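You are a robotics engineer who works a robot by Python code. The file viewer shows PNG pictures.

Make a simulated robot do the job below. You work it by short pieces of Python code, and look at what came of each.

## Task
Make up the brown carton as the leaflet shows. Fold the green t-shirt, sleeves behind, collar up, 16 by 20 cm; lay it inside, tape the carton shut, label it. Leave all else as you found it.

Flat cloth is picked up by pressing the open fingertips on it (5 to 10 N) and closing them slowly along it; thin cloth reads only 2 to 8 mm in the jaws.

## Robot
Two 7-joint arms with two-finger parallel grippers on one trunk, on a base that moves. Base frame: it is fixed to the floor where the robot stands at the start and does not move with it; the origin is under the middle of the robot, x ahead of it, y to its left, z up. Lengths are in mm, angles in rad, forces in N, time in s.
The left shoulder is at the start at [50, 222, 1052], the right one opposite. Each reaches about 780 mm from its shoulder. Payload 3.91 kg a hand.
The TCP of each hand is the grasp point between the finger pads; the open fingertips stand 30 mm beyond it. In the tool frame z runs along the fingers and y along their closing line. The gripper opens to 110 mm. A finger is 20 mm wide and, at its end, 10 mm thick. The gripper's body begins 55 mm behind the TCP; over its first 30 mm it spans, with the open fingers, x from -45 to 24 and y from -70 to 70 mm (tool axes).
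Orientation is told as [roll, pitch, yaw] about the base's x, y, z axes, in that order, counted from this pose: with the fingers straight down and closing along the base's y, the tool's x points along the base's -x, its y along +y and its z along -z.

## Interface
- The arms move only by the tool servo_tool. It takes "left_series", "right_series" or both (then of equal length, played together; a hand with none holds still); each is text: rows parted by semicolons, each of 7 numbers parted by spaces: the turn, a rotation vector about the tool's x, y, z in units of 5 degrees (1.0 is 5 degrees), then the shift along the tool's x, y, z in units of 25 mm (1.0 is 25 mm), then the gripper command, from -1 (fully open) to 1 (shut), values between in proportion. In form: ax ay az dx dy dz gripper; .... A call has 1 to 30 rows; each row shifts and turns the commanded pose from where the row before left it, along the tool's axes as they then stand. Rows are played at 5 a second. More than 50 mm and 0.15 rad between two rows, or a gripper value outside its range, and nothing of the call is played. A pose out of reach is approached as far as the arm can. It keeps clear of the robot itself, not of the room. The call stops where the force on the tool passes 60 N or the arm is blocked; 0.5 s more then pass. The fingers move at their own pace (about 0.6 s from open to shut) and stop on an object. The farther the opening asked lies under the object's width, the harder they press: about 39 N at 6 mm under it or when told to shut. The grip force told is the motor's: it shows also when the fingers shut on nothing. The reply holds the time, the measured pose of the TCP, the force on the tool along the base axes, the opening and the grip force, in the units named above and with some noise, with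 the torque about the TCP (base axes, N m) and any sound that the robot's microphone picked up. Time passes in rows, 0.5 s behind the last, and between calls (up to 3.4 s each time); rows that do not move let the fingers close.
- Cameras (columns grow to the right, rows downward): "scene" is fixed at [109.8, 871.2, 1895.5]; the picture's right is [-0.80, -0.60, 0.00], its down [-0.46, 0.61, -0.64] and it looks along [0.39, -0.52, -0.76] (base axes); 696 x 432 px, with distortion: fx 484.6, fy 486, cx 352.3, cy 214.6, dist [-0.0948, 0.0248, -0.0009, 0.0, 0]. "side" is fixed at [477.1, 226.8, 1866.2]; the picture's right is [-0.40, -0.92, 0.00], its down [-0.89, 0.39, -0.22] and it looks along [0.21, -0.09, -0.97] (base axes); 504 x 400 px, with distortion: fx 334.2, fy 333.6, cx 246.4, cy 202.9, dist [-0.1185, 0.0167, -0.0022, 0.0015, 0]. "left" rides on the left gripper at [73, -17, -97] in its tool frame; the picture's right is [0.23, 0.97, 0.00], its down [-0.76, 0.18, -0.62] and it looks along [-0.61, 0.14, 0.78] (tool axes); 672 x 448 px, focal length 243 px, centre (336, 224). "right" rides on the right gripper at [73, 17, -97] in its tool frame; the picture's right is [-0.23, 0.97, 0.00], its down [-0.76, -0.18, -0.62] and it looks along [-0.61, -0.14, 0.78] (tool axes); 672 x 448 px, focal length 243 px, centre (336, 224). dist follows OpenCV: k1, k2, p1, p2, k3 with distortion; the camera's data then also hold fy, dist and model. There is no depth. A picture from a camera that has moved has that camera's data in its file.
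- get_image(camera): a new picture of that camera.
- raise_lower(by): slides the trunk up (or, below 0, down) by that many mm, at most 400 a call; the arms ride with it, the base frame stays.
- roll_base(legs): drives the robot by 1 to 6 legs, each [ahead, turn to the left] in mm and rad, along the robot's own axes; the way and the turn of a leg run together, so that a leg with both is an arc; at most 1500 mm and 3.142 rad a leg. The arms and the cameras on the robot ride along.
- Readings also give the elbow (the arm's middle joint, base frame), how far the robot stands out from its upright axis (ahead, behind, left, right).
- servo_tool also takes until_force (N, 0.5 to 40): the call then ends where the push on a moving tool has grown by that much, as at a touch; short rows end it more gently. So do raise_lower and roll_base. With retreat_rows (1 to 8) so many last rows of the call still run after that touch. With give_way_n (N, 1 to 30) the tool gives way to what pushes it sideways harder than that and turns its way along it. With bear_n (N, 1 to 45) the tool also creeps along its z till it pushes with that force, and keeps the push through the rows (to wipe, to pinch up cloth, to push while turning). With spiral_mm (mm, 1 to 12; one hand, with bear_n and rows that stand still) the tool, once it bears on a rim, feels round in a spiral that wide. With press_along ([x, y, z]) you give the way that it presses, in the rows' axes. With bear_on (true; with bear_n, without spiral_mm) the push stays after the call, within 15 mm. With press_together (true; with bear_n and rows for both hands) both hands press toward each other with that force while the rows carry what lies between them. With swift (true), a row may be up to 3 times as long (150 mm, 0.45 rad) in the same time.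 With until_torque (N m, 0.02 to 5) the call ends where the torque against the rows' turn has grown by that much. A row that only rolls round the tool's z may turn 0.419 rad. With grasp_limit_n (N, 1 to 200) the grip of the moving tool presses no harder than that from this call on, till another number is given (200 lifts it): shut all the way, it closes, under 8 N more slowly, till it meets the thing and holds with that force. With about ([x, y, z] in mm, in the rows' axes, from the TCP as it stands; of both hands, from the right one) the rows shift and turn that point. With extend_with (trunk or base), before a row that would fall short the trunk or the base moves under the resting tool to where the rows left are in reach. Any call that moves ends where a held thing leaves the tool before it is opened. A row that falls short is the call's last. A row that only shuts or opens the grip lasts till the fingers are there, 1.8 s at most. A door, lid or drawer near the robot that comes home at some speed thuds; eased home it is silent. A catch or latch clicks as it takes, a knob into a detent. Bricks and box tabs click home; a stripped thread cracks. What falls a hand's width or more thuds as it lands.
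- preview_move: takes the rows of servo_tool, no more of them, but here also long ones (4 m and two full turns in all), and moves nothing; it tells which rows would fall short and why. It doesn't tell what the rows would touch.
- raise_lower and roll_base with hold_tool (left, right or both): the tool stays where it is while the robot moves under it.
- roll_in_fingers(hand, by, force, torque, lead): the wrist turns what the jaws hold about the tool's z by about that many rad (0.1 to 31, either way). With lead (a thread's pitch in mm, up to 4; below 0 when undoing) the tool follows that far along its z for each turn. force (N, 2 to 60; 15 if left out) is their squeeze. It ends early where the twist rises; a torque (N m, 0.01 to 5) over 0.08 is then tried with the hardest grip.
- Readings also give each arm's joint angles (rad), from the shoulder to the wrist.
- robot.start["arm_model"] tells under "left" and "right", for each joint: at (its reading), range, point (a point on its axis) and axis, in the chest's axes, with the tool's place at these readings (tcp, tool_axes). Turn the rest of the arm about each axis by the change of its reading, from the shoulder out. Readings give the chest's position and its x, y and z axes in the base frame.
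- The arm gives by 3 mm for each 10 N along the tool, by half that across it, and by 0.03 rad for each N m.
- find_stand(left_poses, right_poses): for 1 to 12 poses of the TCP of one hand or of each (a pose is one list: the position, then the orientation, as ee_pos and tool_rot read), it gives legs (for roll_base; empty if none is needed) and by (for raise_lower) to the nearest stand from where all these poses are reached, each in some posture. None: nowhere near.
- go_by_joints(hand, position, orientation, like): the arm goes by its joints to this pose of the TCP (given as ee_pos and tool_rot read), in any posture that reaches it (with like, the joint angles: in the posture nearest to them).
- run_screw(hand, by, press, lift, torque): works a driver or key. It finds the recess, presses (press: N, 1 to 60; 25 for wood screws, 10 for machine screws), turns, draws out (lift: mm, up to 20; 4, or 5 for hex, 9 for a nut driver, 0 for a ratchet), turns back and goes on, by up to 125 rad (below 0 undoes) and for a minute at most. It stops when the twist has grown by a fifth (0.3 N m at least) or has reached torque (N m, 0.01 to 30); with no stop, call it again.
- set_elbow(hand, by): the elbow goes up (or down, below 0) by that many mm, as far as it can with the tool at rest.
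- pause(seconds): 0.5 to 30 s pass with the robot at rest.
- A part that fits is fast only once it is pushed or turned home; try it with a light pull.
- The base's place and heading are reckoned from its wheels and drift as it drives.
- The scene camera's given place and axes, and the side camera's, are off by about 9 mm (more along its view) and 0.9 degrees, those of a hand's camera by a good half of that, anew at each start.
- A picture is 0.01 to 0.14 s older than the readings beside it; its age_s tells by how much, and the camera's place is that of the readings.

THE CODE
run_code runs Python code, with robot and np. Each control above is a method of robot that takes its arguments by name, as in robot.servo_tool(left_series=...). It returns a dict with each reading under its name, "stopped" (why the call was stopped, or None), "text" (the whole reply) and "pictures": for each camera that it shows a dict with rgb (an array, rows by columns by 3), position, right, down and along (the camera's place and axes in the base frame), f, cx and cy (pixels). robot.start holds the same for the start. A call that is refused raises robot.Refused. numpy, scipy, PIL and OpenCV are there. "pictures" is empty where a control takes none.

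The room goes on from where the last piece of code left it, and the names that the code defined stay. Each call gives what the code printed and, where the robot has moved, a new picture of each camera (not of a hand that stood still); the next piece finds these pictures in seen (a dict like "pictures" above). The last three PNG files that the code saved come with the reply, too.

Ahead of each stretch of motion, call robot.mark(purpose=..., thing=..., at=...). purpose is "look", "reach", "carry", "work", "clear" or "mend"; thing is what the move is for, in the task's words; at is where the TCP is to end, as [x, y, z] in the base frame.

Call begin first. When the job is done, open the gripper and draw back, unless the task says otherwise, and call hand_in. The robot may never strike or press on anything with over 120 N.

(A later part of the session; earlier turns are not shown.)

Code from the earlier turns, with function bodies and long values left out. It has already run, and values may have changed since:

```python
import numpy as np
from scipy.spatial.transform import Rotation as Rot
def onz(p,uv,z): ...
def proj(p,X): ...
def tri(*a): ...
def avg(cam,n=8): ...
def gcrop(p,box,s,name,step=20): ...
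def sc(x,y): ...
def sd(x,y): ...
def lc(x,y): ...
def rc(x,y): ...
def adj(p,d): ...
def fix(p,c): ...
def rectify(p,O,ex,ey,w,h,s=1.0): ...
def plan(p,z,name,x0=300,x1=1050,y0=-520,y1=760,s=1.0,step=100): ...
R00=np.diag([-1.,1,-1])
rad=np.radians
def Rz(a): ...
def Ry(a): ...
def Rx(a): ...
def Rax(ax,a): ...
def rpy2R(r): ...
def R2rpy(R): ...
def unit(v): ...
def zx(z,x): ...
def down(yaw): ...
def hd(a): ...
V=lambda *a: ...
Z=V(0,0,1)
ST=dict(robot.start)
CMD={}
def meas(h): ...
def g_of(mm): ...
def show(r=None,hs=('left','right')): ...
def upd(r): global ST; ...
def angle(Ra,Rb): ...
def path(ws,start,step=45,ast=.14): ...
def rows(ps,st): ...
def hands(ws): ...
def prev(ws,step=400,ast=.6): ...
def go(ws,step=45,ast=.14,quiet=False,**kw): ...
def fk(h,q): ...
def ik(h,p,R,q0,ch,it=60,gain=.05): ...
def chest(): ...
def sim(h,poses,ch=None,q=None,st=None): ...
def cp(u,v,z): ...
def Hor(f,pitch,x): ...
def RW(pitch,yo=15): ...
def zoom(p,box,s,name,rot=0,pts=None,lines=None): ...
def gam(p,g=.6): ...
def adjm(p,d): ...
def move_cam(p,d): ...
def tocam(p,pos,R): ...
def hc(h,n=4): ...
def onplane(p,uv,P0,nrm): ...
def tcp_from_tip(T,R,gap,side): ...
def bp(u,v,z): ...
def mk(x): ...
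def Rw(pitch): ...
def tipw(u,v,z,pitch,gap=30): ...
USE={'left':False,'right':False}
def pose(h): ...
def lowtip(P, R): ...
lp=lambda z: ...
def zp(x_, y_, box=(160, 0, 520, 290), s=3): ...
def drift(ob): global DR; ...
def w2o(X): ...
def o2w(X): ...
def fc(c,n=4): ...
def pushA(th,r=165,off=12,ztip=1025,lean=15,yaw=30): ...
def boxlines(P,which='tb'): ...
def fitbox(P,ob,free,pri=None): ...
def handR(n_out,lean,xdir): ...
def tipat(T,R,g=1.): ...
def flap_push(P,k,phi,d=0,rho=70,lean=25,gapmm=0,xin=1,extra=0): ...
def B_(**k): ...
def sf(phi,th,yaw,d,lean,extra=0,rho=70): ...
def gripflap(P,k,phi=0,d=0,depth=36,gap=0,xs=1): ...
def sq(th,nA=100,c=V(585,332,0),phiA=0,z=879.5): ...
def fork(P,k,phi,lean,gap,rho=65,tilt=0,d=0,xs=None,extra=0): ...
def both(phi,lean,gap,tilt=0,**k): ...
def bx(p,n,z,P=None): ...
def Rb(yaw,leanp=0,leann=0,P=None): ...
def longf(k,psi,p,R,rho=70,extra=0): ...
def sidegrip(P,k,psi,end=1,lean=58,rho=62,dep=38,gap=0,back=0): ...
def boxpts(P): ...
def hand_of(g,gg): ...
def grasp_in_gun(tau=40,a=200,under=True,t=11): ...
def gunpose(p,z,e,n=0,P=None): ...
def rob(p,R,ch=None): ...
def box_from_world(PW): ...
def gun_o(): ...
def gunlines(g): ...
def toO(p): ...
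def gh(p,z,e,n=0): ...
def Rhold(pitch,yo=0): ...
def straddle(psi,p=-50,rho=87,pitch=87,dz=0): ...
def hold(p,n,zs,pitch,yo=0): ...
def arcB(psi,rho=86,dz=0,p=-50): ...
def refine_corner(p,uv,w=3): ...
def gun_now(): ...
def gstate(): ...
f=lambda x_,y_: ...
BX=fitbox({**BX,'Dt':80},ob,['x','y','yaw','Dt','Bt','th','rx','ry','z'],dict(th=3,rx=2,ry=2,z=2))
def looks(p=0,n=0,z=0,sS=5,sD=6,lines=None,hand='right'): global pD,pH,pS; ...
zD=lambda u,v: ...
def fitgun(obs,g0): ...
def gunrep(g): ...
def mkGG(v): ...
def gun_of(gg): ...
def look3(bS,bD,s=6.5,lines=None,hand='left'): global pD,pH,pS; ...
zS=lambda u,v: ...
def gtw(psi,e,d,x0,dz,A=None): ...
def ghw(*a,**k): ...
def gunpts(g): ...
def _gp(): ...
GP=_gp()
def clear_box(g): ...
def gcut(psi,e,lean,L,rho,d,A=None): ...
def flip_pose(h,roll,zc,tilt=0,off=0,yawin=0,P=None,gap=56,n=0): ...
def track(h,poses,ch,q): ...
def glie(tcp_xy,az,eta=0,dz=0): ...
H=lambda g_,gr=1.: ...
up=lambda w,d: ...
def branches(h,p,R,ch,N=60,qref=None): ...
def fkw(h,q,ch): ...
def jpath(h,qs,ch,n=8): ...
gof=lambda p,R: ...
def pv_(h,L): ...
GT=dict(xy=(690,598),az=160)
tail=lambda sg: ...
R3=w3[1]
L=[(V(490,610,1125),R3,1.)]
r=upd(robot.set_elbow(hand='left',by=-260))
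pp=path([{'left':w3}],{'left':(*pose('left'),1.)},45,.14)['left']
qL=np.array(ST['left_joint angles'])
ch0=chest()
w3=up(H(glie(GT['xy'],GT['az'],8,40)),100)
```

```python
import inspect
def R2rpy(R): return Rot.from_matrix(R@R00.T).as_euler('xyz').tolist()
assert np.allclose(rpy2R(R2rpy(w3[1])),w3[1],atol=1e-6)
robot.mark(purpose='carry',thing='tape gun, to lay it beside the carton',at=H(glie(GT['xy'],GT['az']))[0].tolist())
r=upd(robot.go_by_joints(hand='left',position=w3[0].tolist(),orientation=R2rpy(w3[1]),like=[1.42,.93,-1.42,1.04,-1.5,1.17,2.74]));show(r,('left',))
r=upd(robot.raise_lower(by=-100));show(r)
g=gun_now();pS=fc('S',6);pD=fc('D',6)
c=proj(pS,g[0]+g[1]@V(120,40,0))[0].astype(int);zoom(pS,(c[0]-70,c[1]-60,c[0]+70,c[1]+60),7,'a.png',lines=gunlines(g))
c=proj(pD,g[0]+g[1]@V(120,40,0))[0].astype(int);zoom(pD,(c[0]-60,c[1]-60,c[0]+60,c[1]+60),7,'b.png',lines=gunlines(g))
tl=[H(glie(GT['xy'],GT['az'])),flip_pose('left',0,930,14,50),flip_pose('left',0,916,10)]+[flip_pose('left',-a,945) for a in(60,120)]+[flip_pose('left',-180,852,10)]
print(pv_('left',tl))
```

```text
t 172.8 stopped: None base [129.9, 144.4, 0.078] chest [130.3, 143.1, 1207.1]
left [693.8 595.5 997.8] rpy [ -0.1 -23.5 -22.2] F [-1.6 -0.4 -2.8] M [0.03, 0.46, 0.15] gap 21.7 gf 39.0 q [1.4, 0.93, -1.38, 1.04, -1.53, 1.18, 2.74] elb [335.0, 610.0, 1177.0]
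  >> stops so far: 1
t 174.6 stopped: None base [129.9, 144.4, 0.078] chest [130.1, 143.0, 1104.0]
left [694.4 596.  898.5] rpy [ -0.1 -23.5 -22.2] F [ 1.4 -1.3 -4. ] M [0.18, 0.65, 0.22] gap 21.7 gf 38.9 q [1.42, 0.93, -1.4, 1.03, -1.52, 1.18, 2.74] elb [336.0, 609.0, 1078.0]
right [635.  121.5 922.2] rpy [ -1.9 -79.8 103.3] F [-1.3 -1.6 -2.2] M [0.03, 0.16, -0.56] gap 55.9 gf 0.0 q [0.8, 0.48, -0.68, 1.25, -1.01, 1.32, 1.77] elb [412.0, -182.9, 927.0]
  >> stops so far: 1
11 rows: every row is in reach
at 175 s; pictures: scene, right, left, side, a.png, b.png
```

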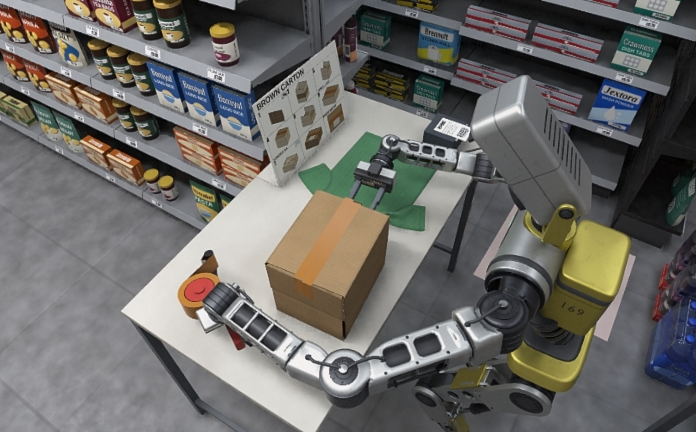

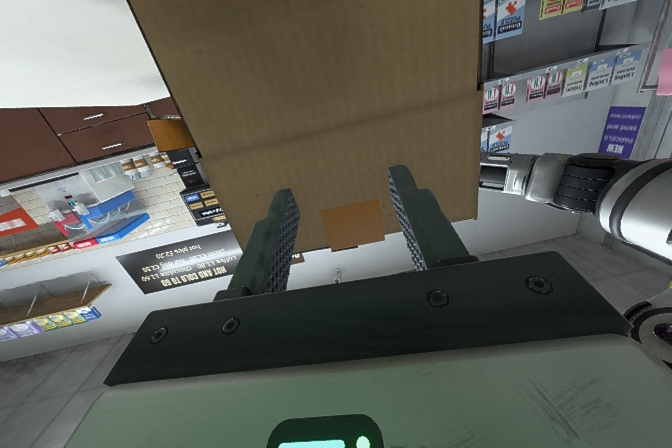

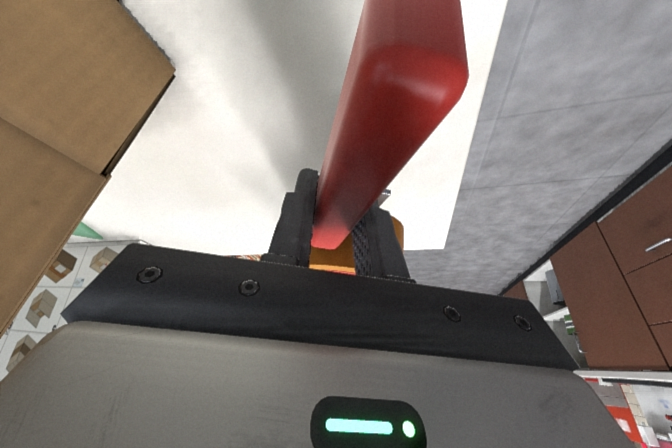

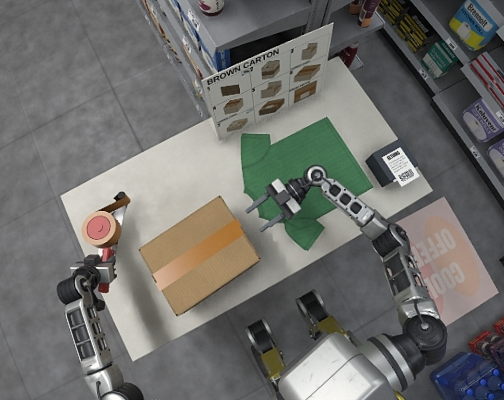

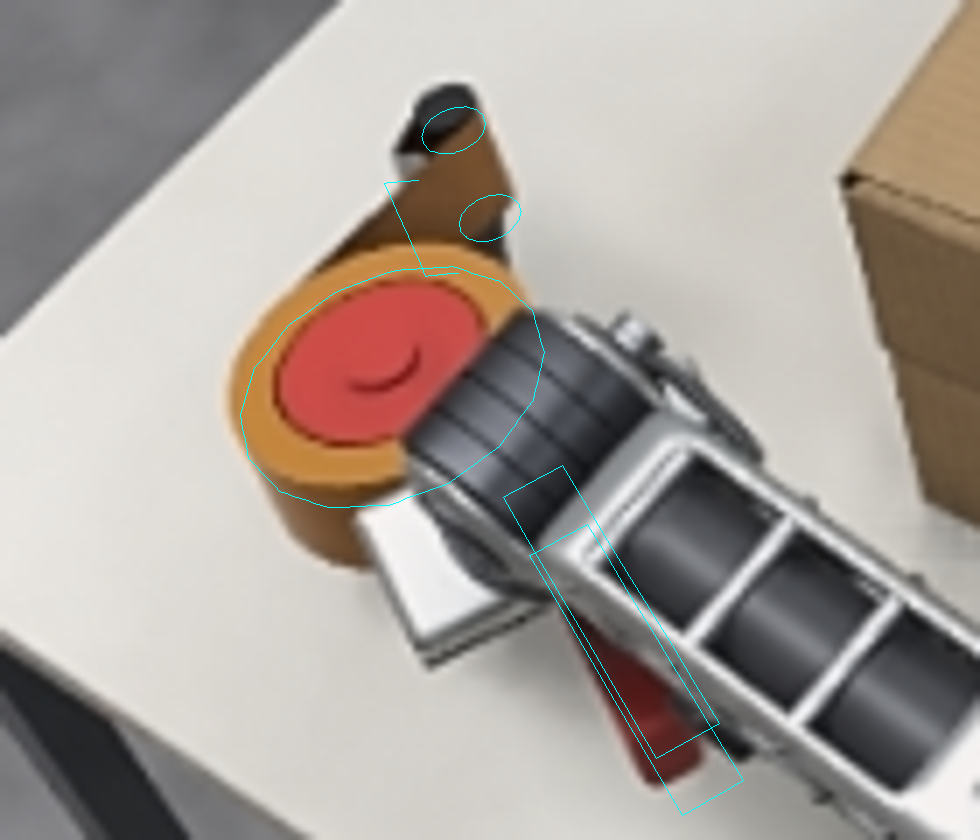

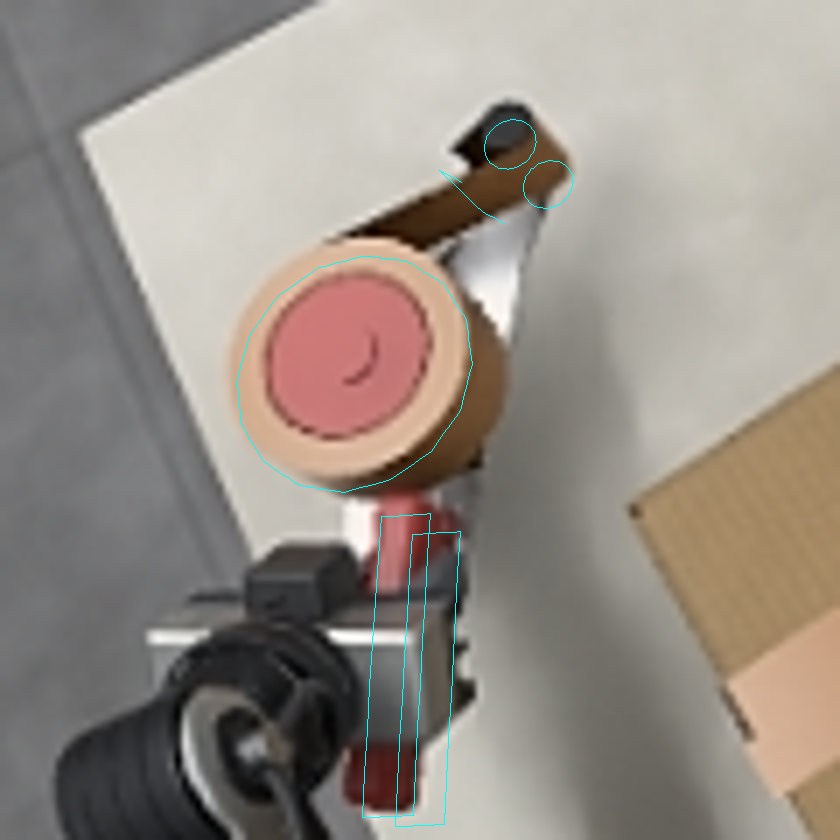

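```python
r=go([{'left':H(glie(GT['xy'],GT['az'],2,8)),'step':30},{'left':H(glie(GT['xy'],GT['az'],0,-1)),'n':2}]);USE['left']=True
print((GP@gun_now()[1].T+gun_now()[0])[:,2].min())
```

```text
t 175.8 stopped: None base [129.9, 144.4, 0.078] chest [130.2, 143.0, 1104.0]
left [689.6 598.2 826.1] rpy [  0.6 -31.6 -22.1] F [ 0.3 -2.5 -1.8] M [0.36, 0.68, 0.38] gap 21.7 gf 38.5 q [1.21, 0.98, -1.37, 1.09, -1.46, 0.88, 2.67] elb [313.0, 618.0, 1043.0]
  >> left joints allow a turn about the tool's z of: [5.585, -0.349] | stops so far: 1
  rows 4 / 4 err {'left': [0.8, 0.4]}
776.5632465879094
at 176 s; pictures: scene, left, side
```

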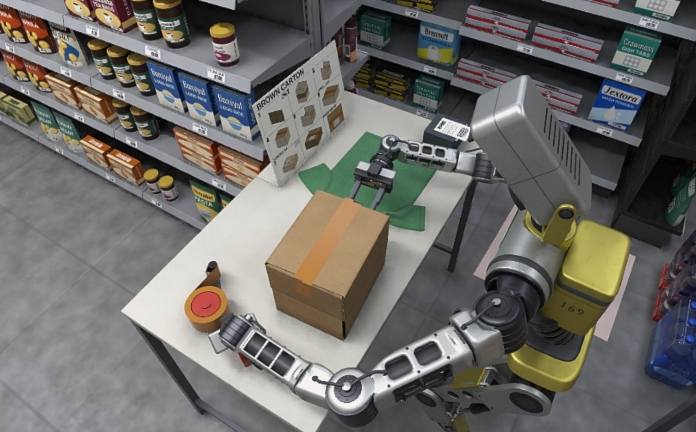

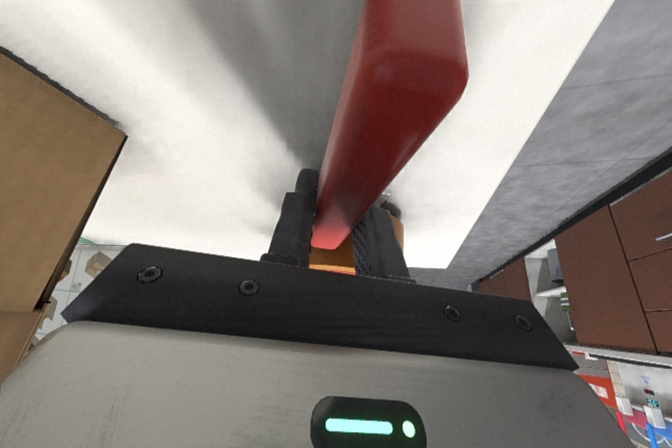

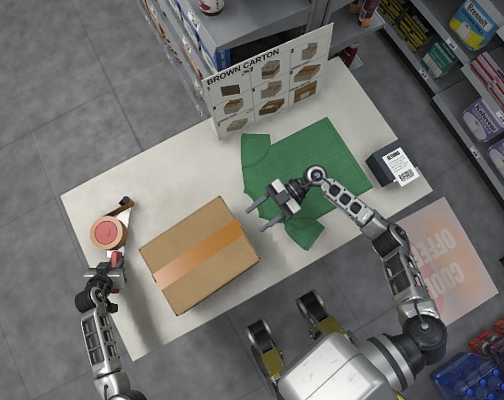

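```python
c3=[onz(pD,uv,983) for uv in[(139.0,249.4),(219.2,196.3),(176.6,314.5)]];print(c3)
cc=(c3[1]+c3[2])/2;d=c3[0]-c3[1];print(cc,np.degrees(np.arctan2(d[1],d[0]))-90,np.linalg.norm(d))
BX.update(x=cc[0]-1,y=cc[1],yaw=11.0)
B3=np.c_[hd(BX['yaw']+90),hd(BX['yaw']),Z]
p0,R0_,_=CMD['left'];PUT=(p0.copy(),R0_.copy())
robot.mark(purpose='clear',thing='tape gun',at=(p0-45*R0_[:,2]+20*Z).tolist())
r=go([{'left':(p0-2*Z,R0_,g_of(56)),'n':2},{'left':(p0-2*Z,R0_,g_of(56))},{'left':(p0-40*R0_[:,2]+15*Z,R0_,g_of(56))}],quiet=True)
robot.mark(purpose='reach',thing='carton, to turn it upright',at=flip_pose('left',0,914,10)[0].tolist())
pre=flip_pose('left',0,950,25,55)
r=go([{'left':pre},{'left':flip_pose('left',0,914,10,12),'right':flip_pose('right',0,914,10,12)}])
look3((220,165,420,365),(100,165,300,345),s=4.6,lines=boxlines(BX,''),hand='left')
```

```text
[array([674.3, 464. , 983. ]), array([719.9, 209.8, 983. ]), array([477.7, 434.5, 983. ])]
[598.8 322.2 983. ] 10.185415471670211 258.26383219260924
t 180.6 stopped: None base [129.9, 144.4, 0.078] chest [129.8, 142.8, 1104.0]
left [565.4 491.5 916.7] rpy [  2.7 -80.1 -81.5] F [0.4 2.2 0.8] M [0.13, 0.11, 0.16] gap 55.9 gf 0.1 q [0.83, 1.14, -1.02, 1.22, -0.36, 1.4, 1.36] elb [251.0, 640.0, 1019.0]
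right [630.7 153.2 919.1] rpy [ -1.9 -79.8 102.9] F [ 0.1 -1.5 -1.9] M [0.06, 0.09, -0.44] gap 55.9 gf 0.0 q [0.8, 0.42, -0.72, 1.27, -1.04, 1.25, 1.79] elb [415.0, -169.0, 923.0]
  >> left joints allow a turn about the tool's z of: [4.712, -1.745] | right joints allow a turn about the tool's z of: [2.094, -4.887] | stops so far: 1
  rows 11 / 11 err {'left': [2.4, 0.5], 'right': [0.4, 0.4]}
at 181 s; pictures: scene, right, left, side, a.png, b.png, c.png
```

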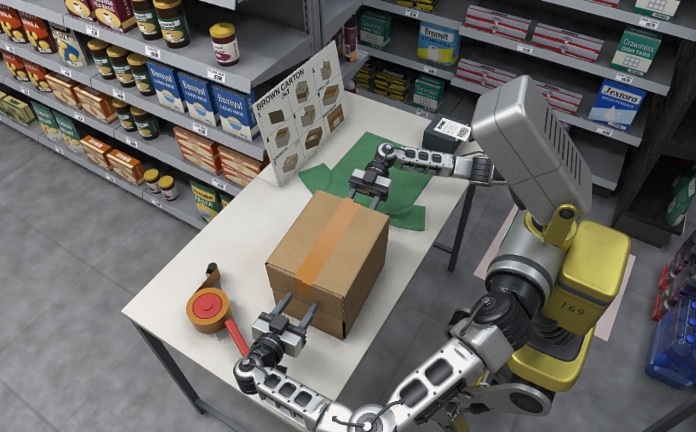

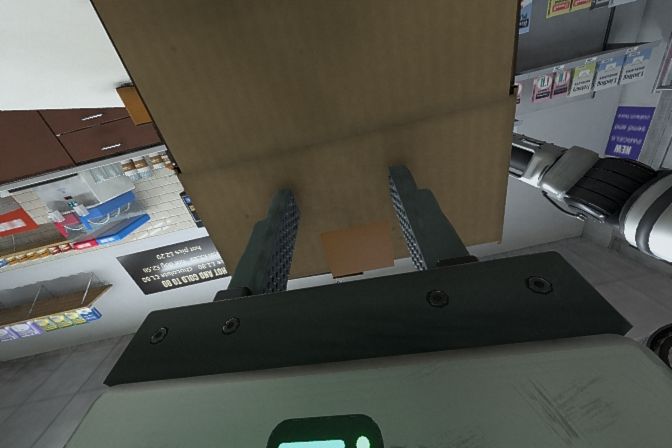

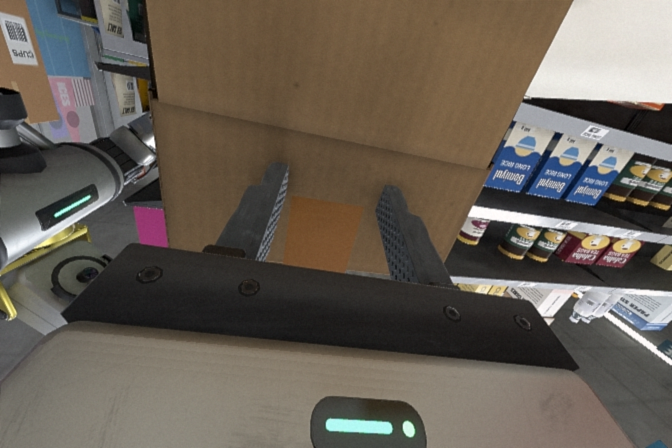

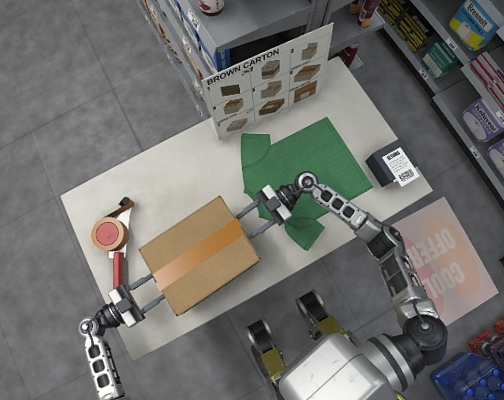

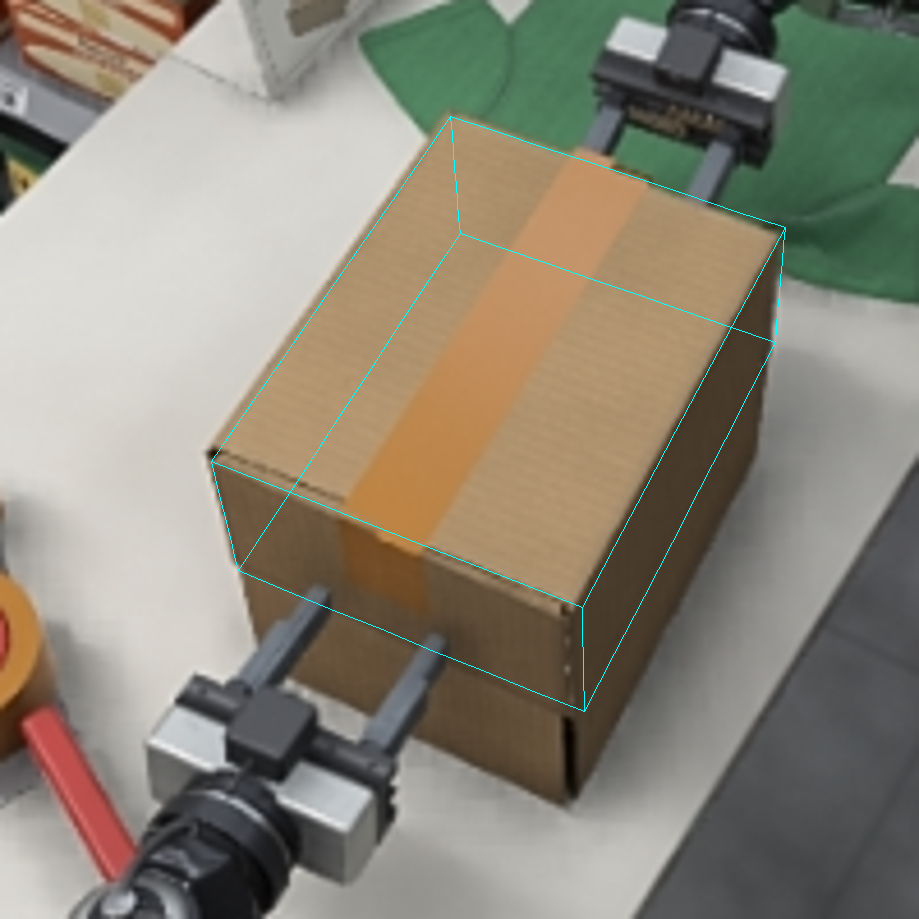

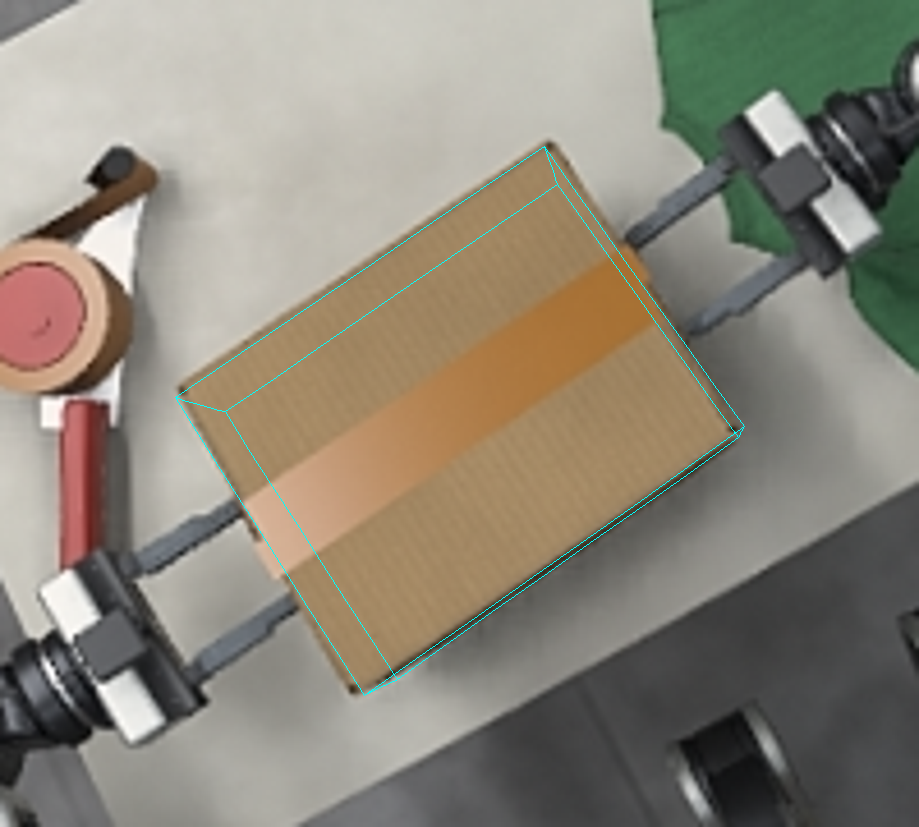

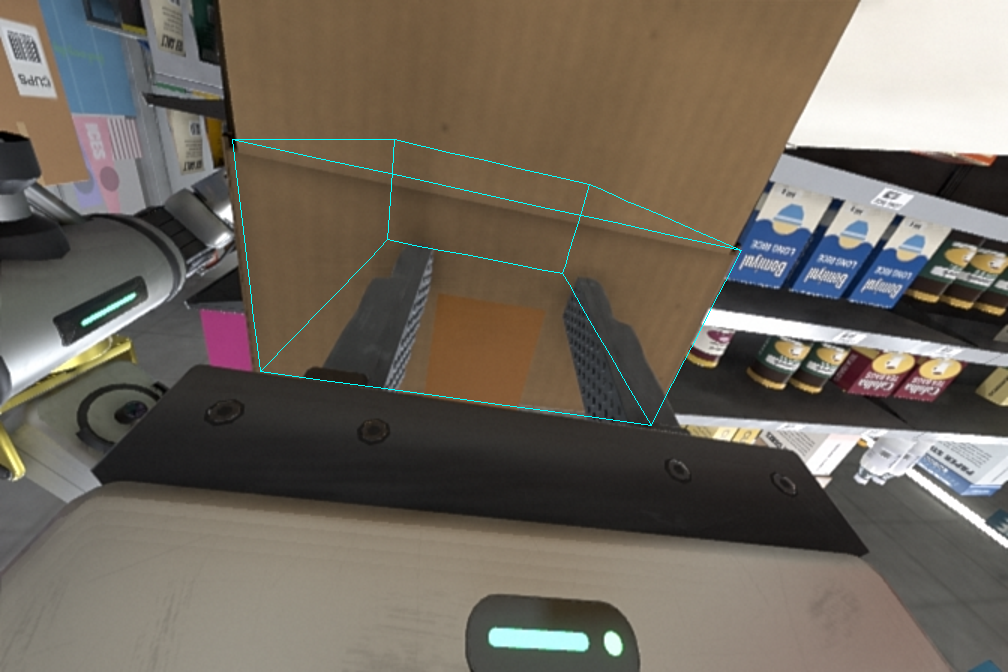

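```python
USE['left']=USE['right']=True
fb=lambda roll,z,tilt,off,P=None:{h:flip_pose(h,roll,z,tilt,off,P=P) for h in('left','right')}
robot.mark(purpose='reach',thing='carton, clamp its end walls',at=flip_pose('left',0,914,10,-3)[0].tolist())
r=go([{**fb(0,914,10,2)},{**fb(0,914,10,-2.5),'n':2}])
for h in('left','right'): print(h,np.array(ST[h+'_force'])@B3,(meas(h)[0]+29*meas(h)[1][:,2]-bx(0,0,0))@B3)
```

```text
t 181.5 stopped: None base [129.9, 144.4, 0.078] chest [129.8, 142.7, 1104.0]
left [566.1 483.4 916.8] rpy [  0.7 -80.  -79.9] F [-3.3 15.1  1.3] M [0.08, 0.16, -0.41] gap 55.9 gf 1.0 q [0.83, 1.14, -1.03, 1.24, -0.37, 1.38, 1.37] elb [252.0, 639.0, 1018.0]
right [631.4 160.3 919.1] rpy [ -1.5 -80.  101.4] F [  2.2 -15.7  -2.5] M [0.05, -0.13, -0.94] gap 56.2 gf 1.2 q [0.8, 0.42, -0.72, 1.28, -1.05, 1.22, 1.8] elb [414.0, -166.0, 921.0]
  >> left joints allow a turn about the tool's z of: [4.712, -1.745] | right joints allow a turn about the tool's z of: [2.094, -4.887] | stops so far: 1
  rows 3 / 3 err {'left': [6.6, 0.2], 'right': [7.5, 1.1]}
left [15.5 -0.4  1.3] [135.8  -0.5 -69.2]
right [-15.8  -0.8  -2.5] [-136.8    2.6  -66.9]
at 181 s; pictures: scene, right, left, side
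```

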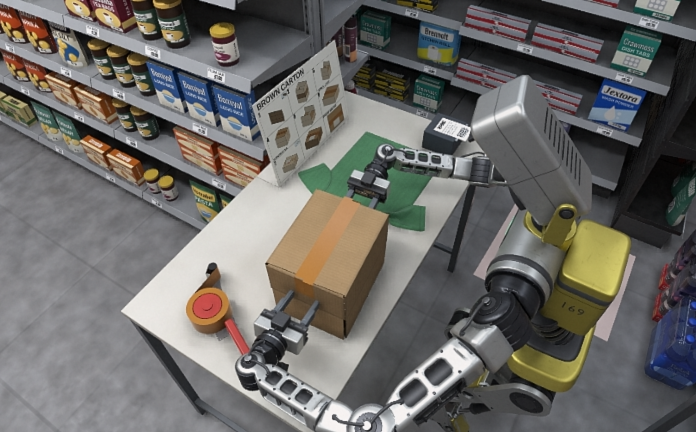

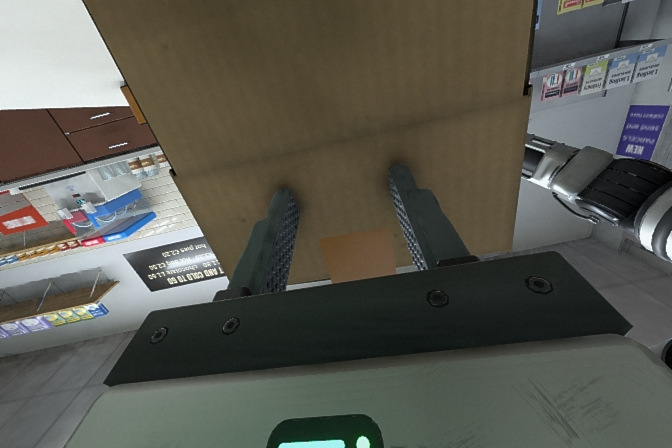

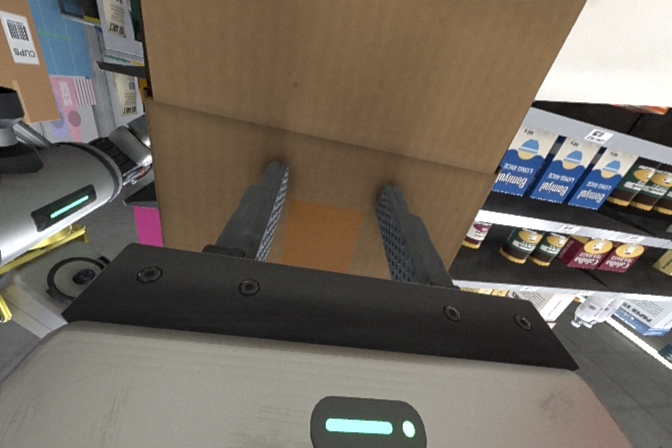

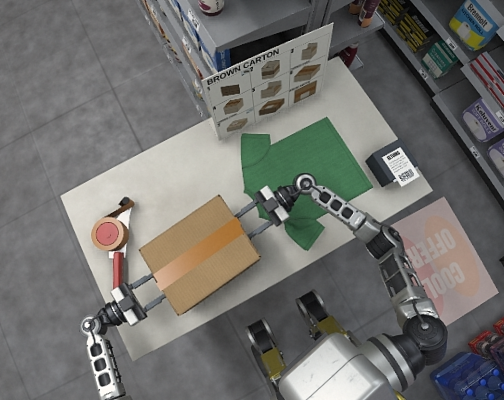

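```python
PB=lambda f:{**BX,'x':BX['x']+f*2,'y':BX['y']+f*30}
ws=[{**fb(0,940,4,-1.2)},{**fb(-12,962,0,-2,PB(.1))},{**fb(-45,964,0,-2,PB(.3))},{**fb(-90,948,0,-2,PB(.6))},{**fb(-135,926,0,-2,PB(.9))},{**fb(-180,885,4,-1.2,PB(1))},{**fb(-180,860,10,-.4,PB(1))}]
rp=prev(ws)
if 'every row' in rp['text']:
    robot.mark(purpose='carry',thing='carton, turned upright',at=ws[-1]['left'][0].tolist())
    r=go(ws)
    for h in('left','right'): print(h,np.array(ST[h+'_force'])@B3)
    look3((220,165,420,365),(100,165,300,345),s=4.6,hand='left')
```

```text
10 rows: every row is in reach
t 187.2 stopped: None base [129.9, 144.4, 0.078] chest [130.0, 142.8, 1103.2]
left [570.  514.9 862.9] rpy [ -1.8  80.2 100.1] F [ 2.3 11.2  0.6] M [0.01, 0.34, 0.25] gap 56.2 gf 1.5 q [0.57, 0.89, -0.48, 0.97, -0.76, 1.62, -1.74] elb [264.0, 603.0, 949.0]
right [630.7 191.  864.6] rpy [  0.3  80.2 -78.3] F [ -0.4 -11.   -2.5] M [0.12, 0.06, -0.15] gap 56.2 gf 1.2 q [0.68, 0.16, -0.45, 1.1, -1.37, 1.4, -1.43] elb [399.0, -97.0, 885.0]
  >> left joints allow a turn about the tool's z of: [1.396, -5.061] | right joints allow a turn about the tool's z of: [4.538, -1.571] | stops so far: 1
  rows 27 / 27 err {'left': [5.9, 0.9], 'right': [4.0, 0.5]}
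left [10.6  4.4  0.6]
right [-10.7  -2.5  -2.5]
at 187 s; pictures: scene, right, left, side, a.png, b.png, c.png
```

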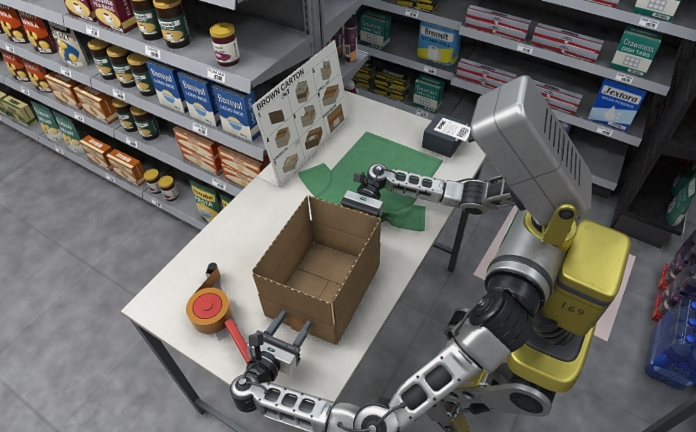

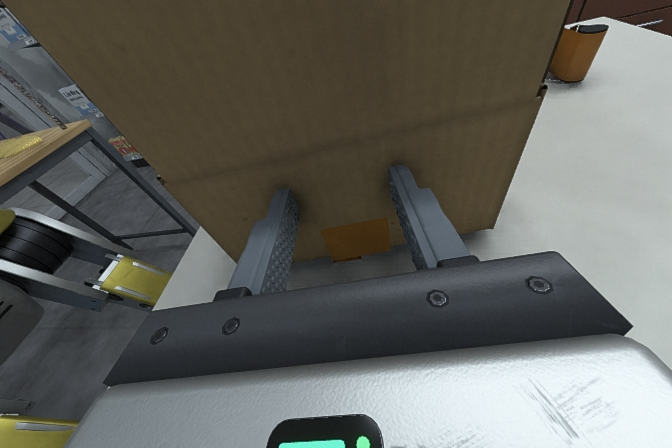

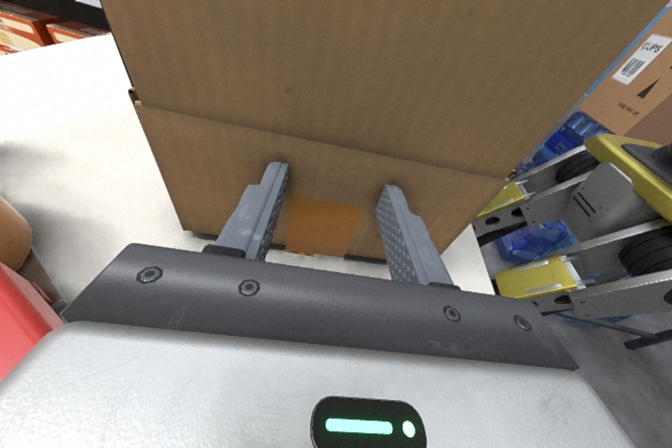

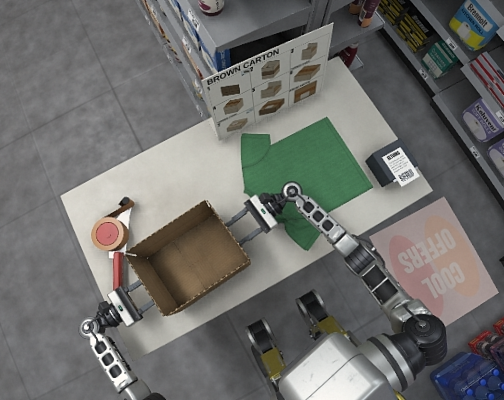

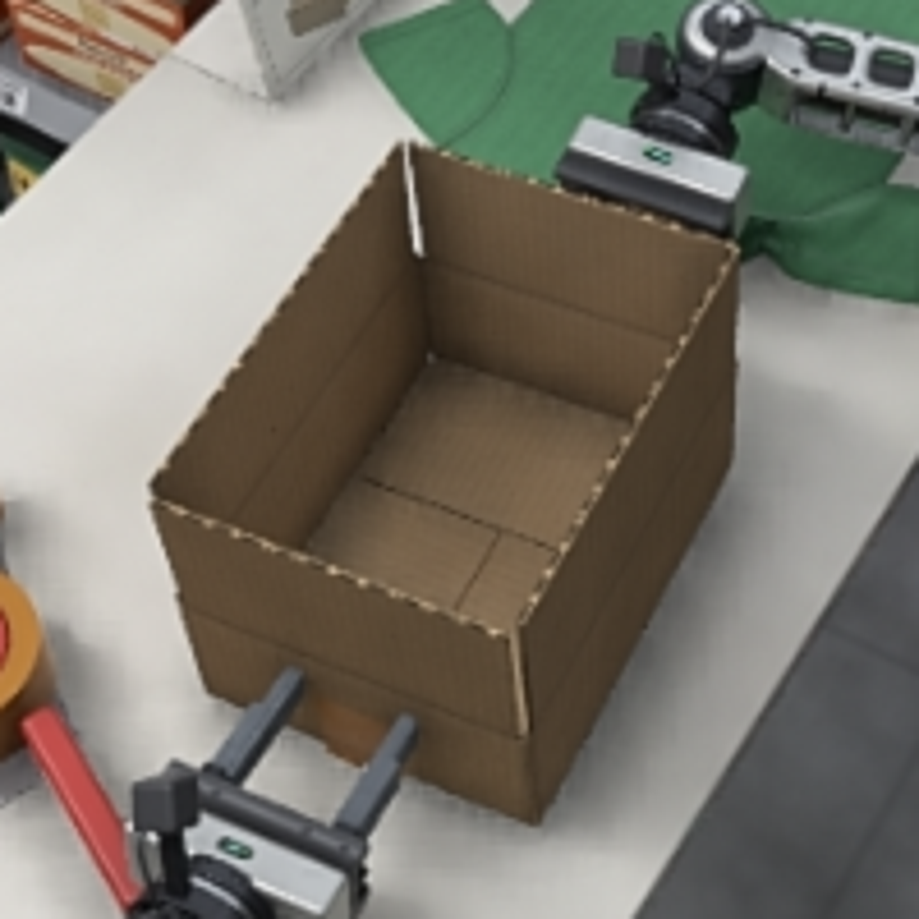

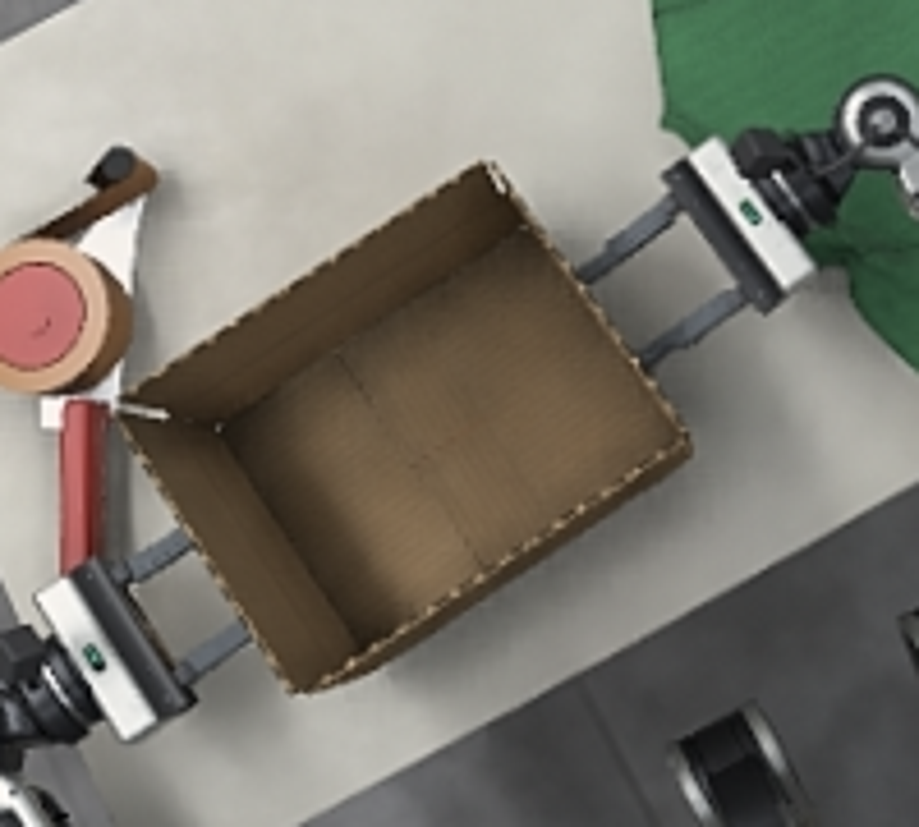

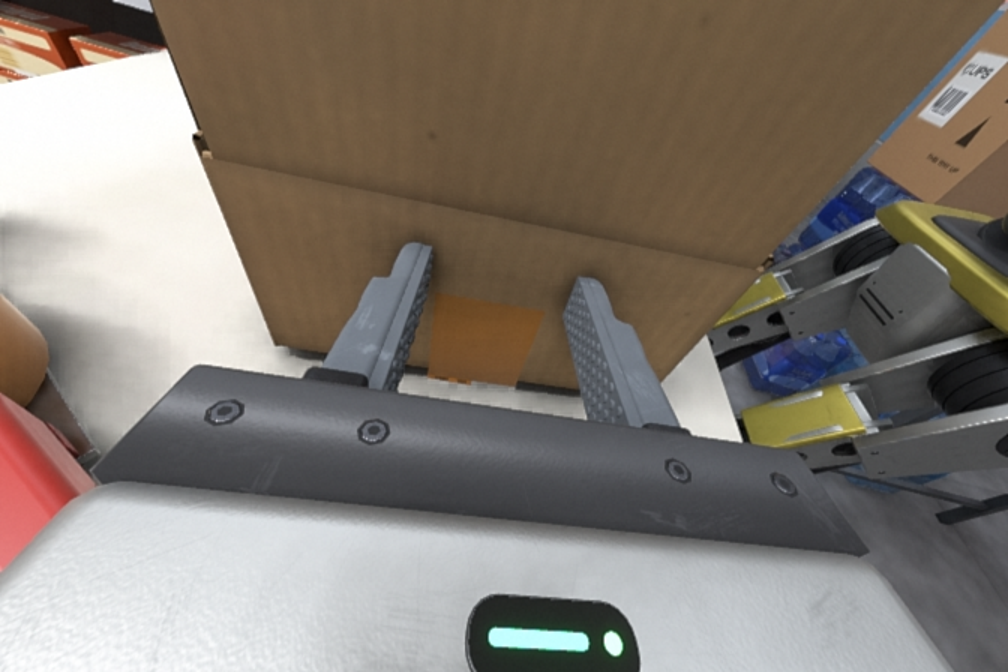

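```python
robot.mark(purpose='carry',thing='carton, set down upright',at=flip_pose('left',-180,851,10,-.4,P=PB(1))[0].tolist())
r=go([{**fb(-180,851,10,-.2,PB(1)),'n':2}],quiet=True)
for h in('left','right'): print(h,np.array(ST[h+'_force'])@B3)
hl=rob((300,120,1075),down(5));hr=rob((340,-190,1060),down(3))
ws=[{**fb(-180,851,10,6,PB(1))},{**fb(-180,875,16,28,PB(1))},
    {'left':(V(520,570,1050),Rax(hd(11),-25)@down(75),g_of(46)),'right':(V(590,100,1010),Rax(hd(11),25)@down(-55),g_of(46))},
    {'left':(*hl,g_of(46)),'right':(*hr,g_of(46))}]
rp=prev(ws)
pp=path(ws,{h:(*pose(h),0) for h in('left','right')})
for h in pp: print(h,[((p+30*R[:,2]-bx(30,0,0))@B3).round().astype(int).tolist() for p,R,_ in pp[h]][::2])
```

```text
left [10.8  6.1  5. ]
right [-11.7  -3.6  -0.8]
7 rows: every row is in reach
left [[136, 8, -130], [165, 2, -86], [181, -10, -44], [198, -20, -2], [215, -29, 42], [160, -64, 46], [105, -99, 51], [50, -133, 56], [-4, -166, 61]]
right [[-138, 8, -130], [-169, -1, -92], [-190, -18, -62], [-211, -35, -31], [-234, -50, 2], [-258, -80, 12], [-283, -109, 22], [-308, -137, 33], [-332, -164, 43]]
at 188 s; pictures: scene, right, left, side
```

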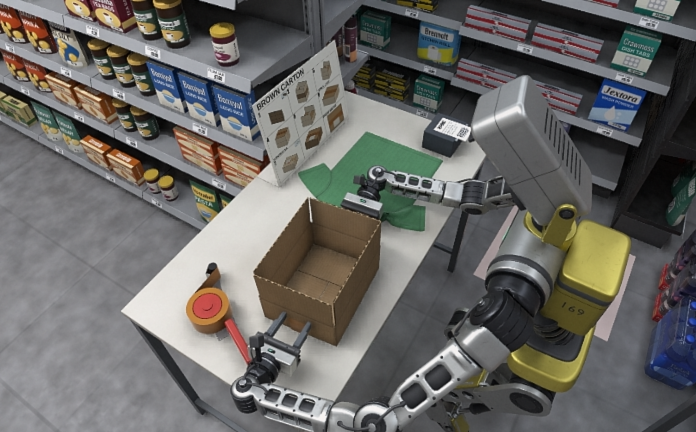

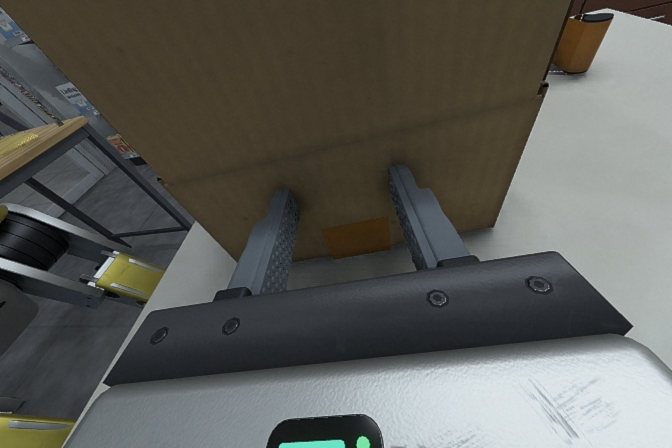

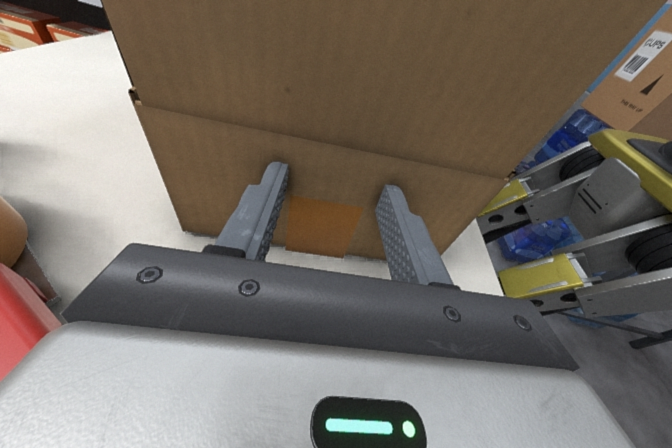

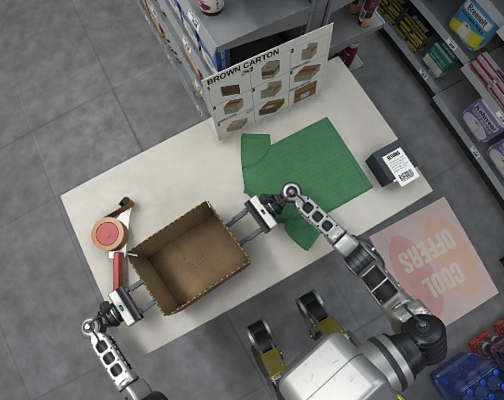

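```python
robot.mark(purpose='clear',thing='carton',at=hl[0].tolist())
r=go(ws);USE['left']=USE['right']=False
def legs_to(x,y,hdg,rev=False):
    x0,y0,t0=ST['robot x, y, heading'];d=np.hypot(x-x0,y-y0);a=np.arctan2(y-y0,x-x0)
    if rev: a+=np.pi;d=-d
    w=lambda t:(t+np.pi)%(2*np.pi)-np.pi
    return [[0,float(w(a-t0))],[float(d),0],[0,float(w(rad(hdg)-a))]]
pS=fc('S',6);pD=fc('D',6);plan(pD,781,'a.png',420,1020,-420,260,1.5,50);plan(pS,781,'b.png',420,1020,-420,260,1.5,50)
```

```text
t 192.1 stopped: None base [129.9, 144.4, 0.078] chest [129.9, 143.1, 1104.5]
left [ 419.8  285.8 1071.4] rpy [ 0.3 -0.1  9.6] F [ 0.3 -0.3 -0.4] M [-0.07, 0.27, -0.04] gap 46.0 gf 0.0 q [1.92, 0.69, -1.34, 2.15, -1.09, 1.79, -1.51] elb [373.0, 560.0, 1192.0]
right [ 483.   -19.2 1060.1] rpy [-0.1 -0.1  7.7] F [ 0.   0.9 -2.3] M [0.03, -0.13, -0.22] gap 46.0 gf 0.0 q [1.83, 0.91, -1.33, 2.1, -1.2, 1.87, -1.93] elb [404.0, -282.0, 1160.0]
  >> left joints allow a turn about the tool's z of: [1.571, -5.236] | right joints allow a turn about the tool's z of: [5.061, -1.047] | stops so far: 1
  rows 18 / 18 err {'left': [3.7, 0.3], 'right': [1.4, 0.3]}
at 192 s; pictures: scene, right, left, side, a.png, b.png
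```

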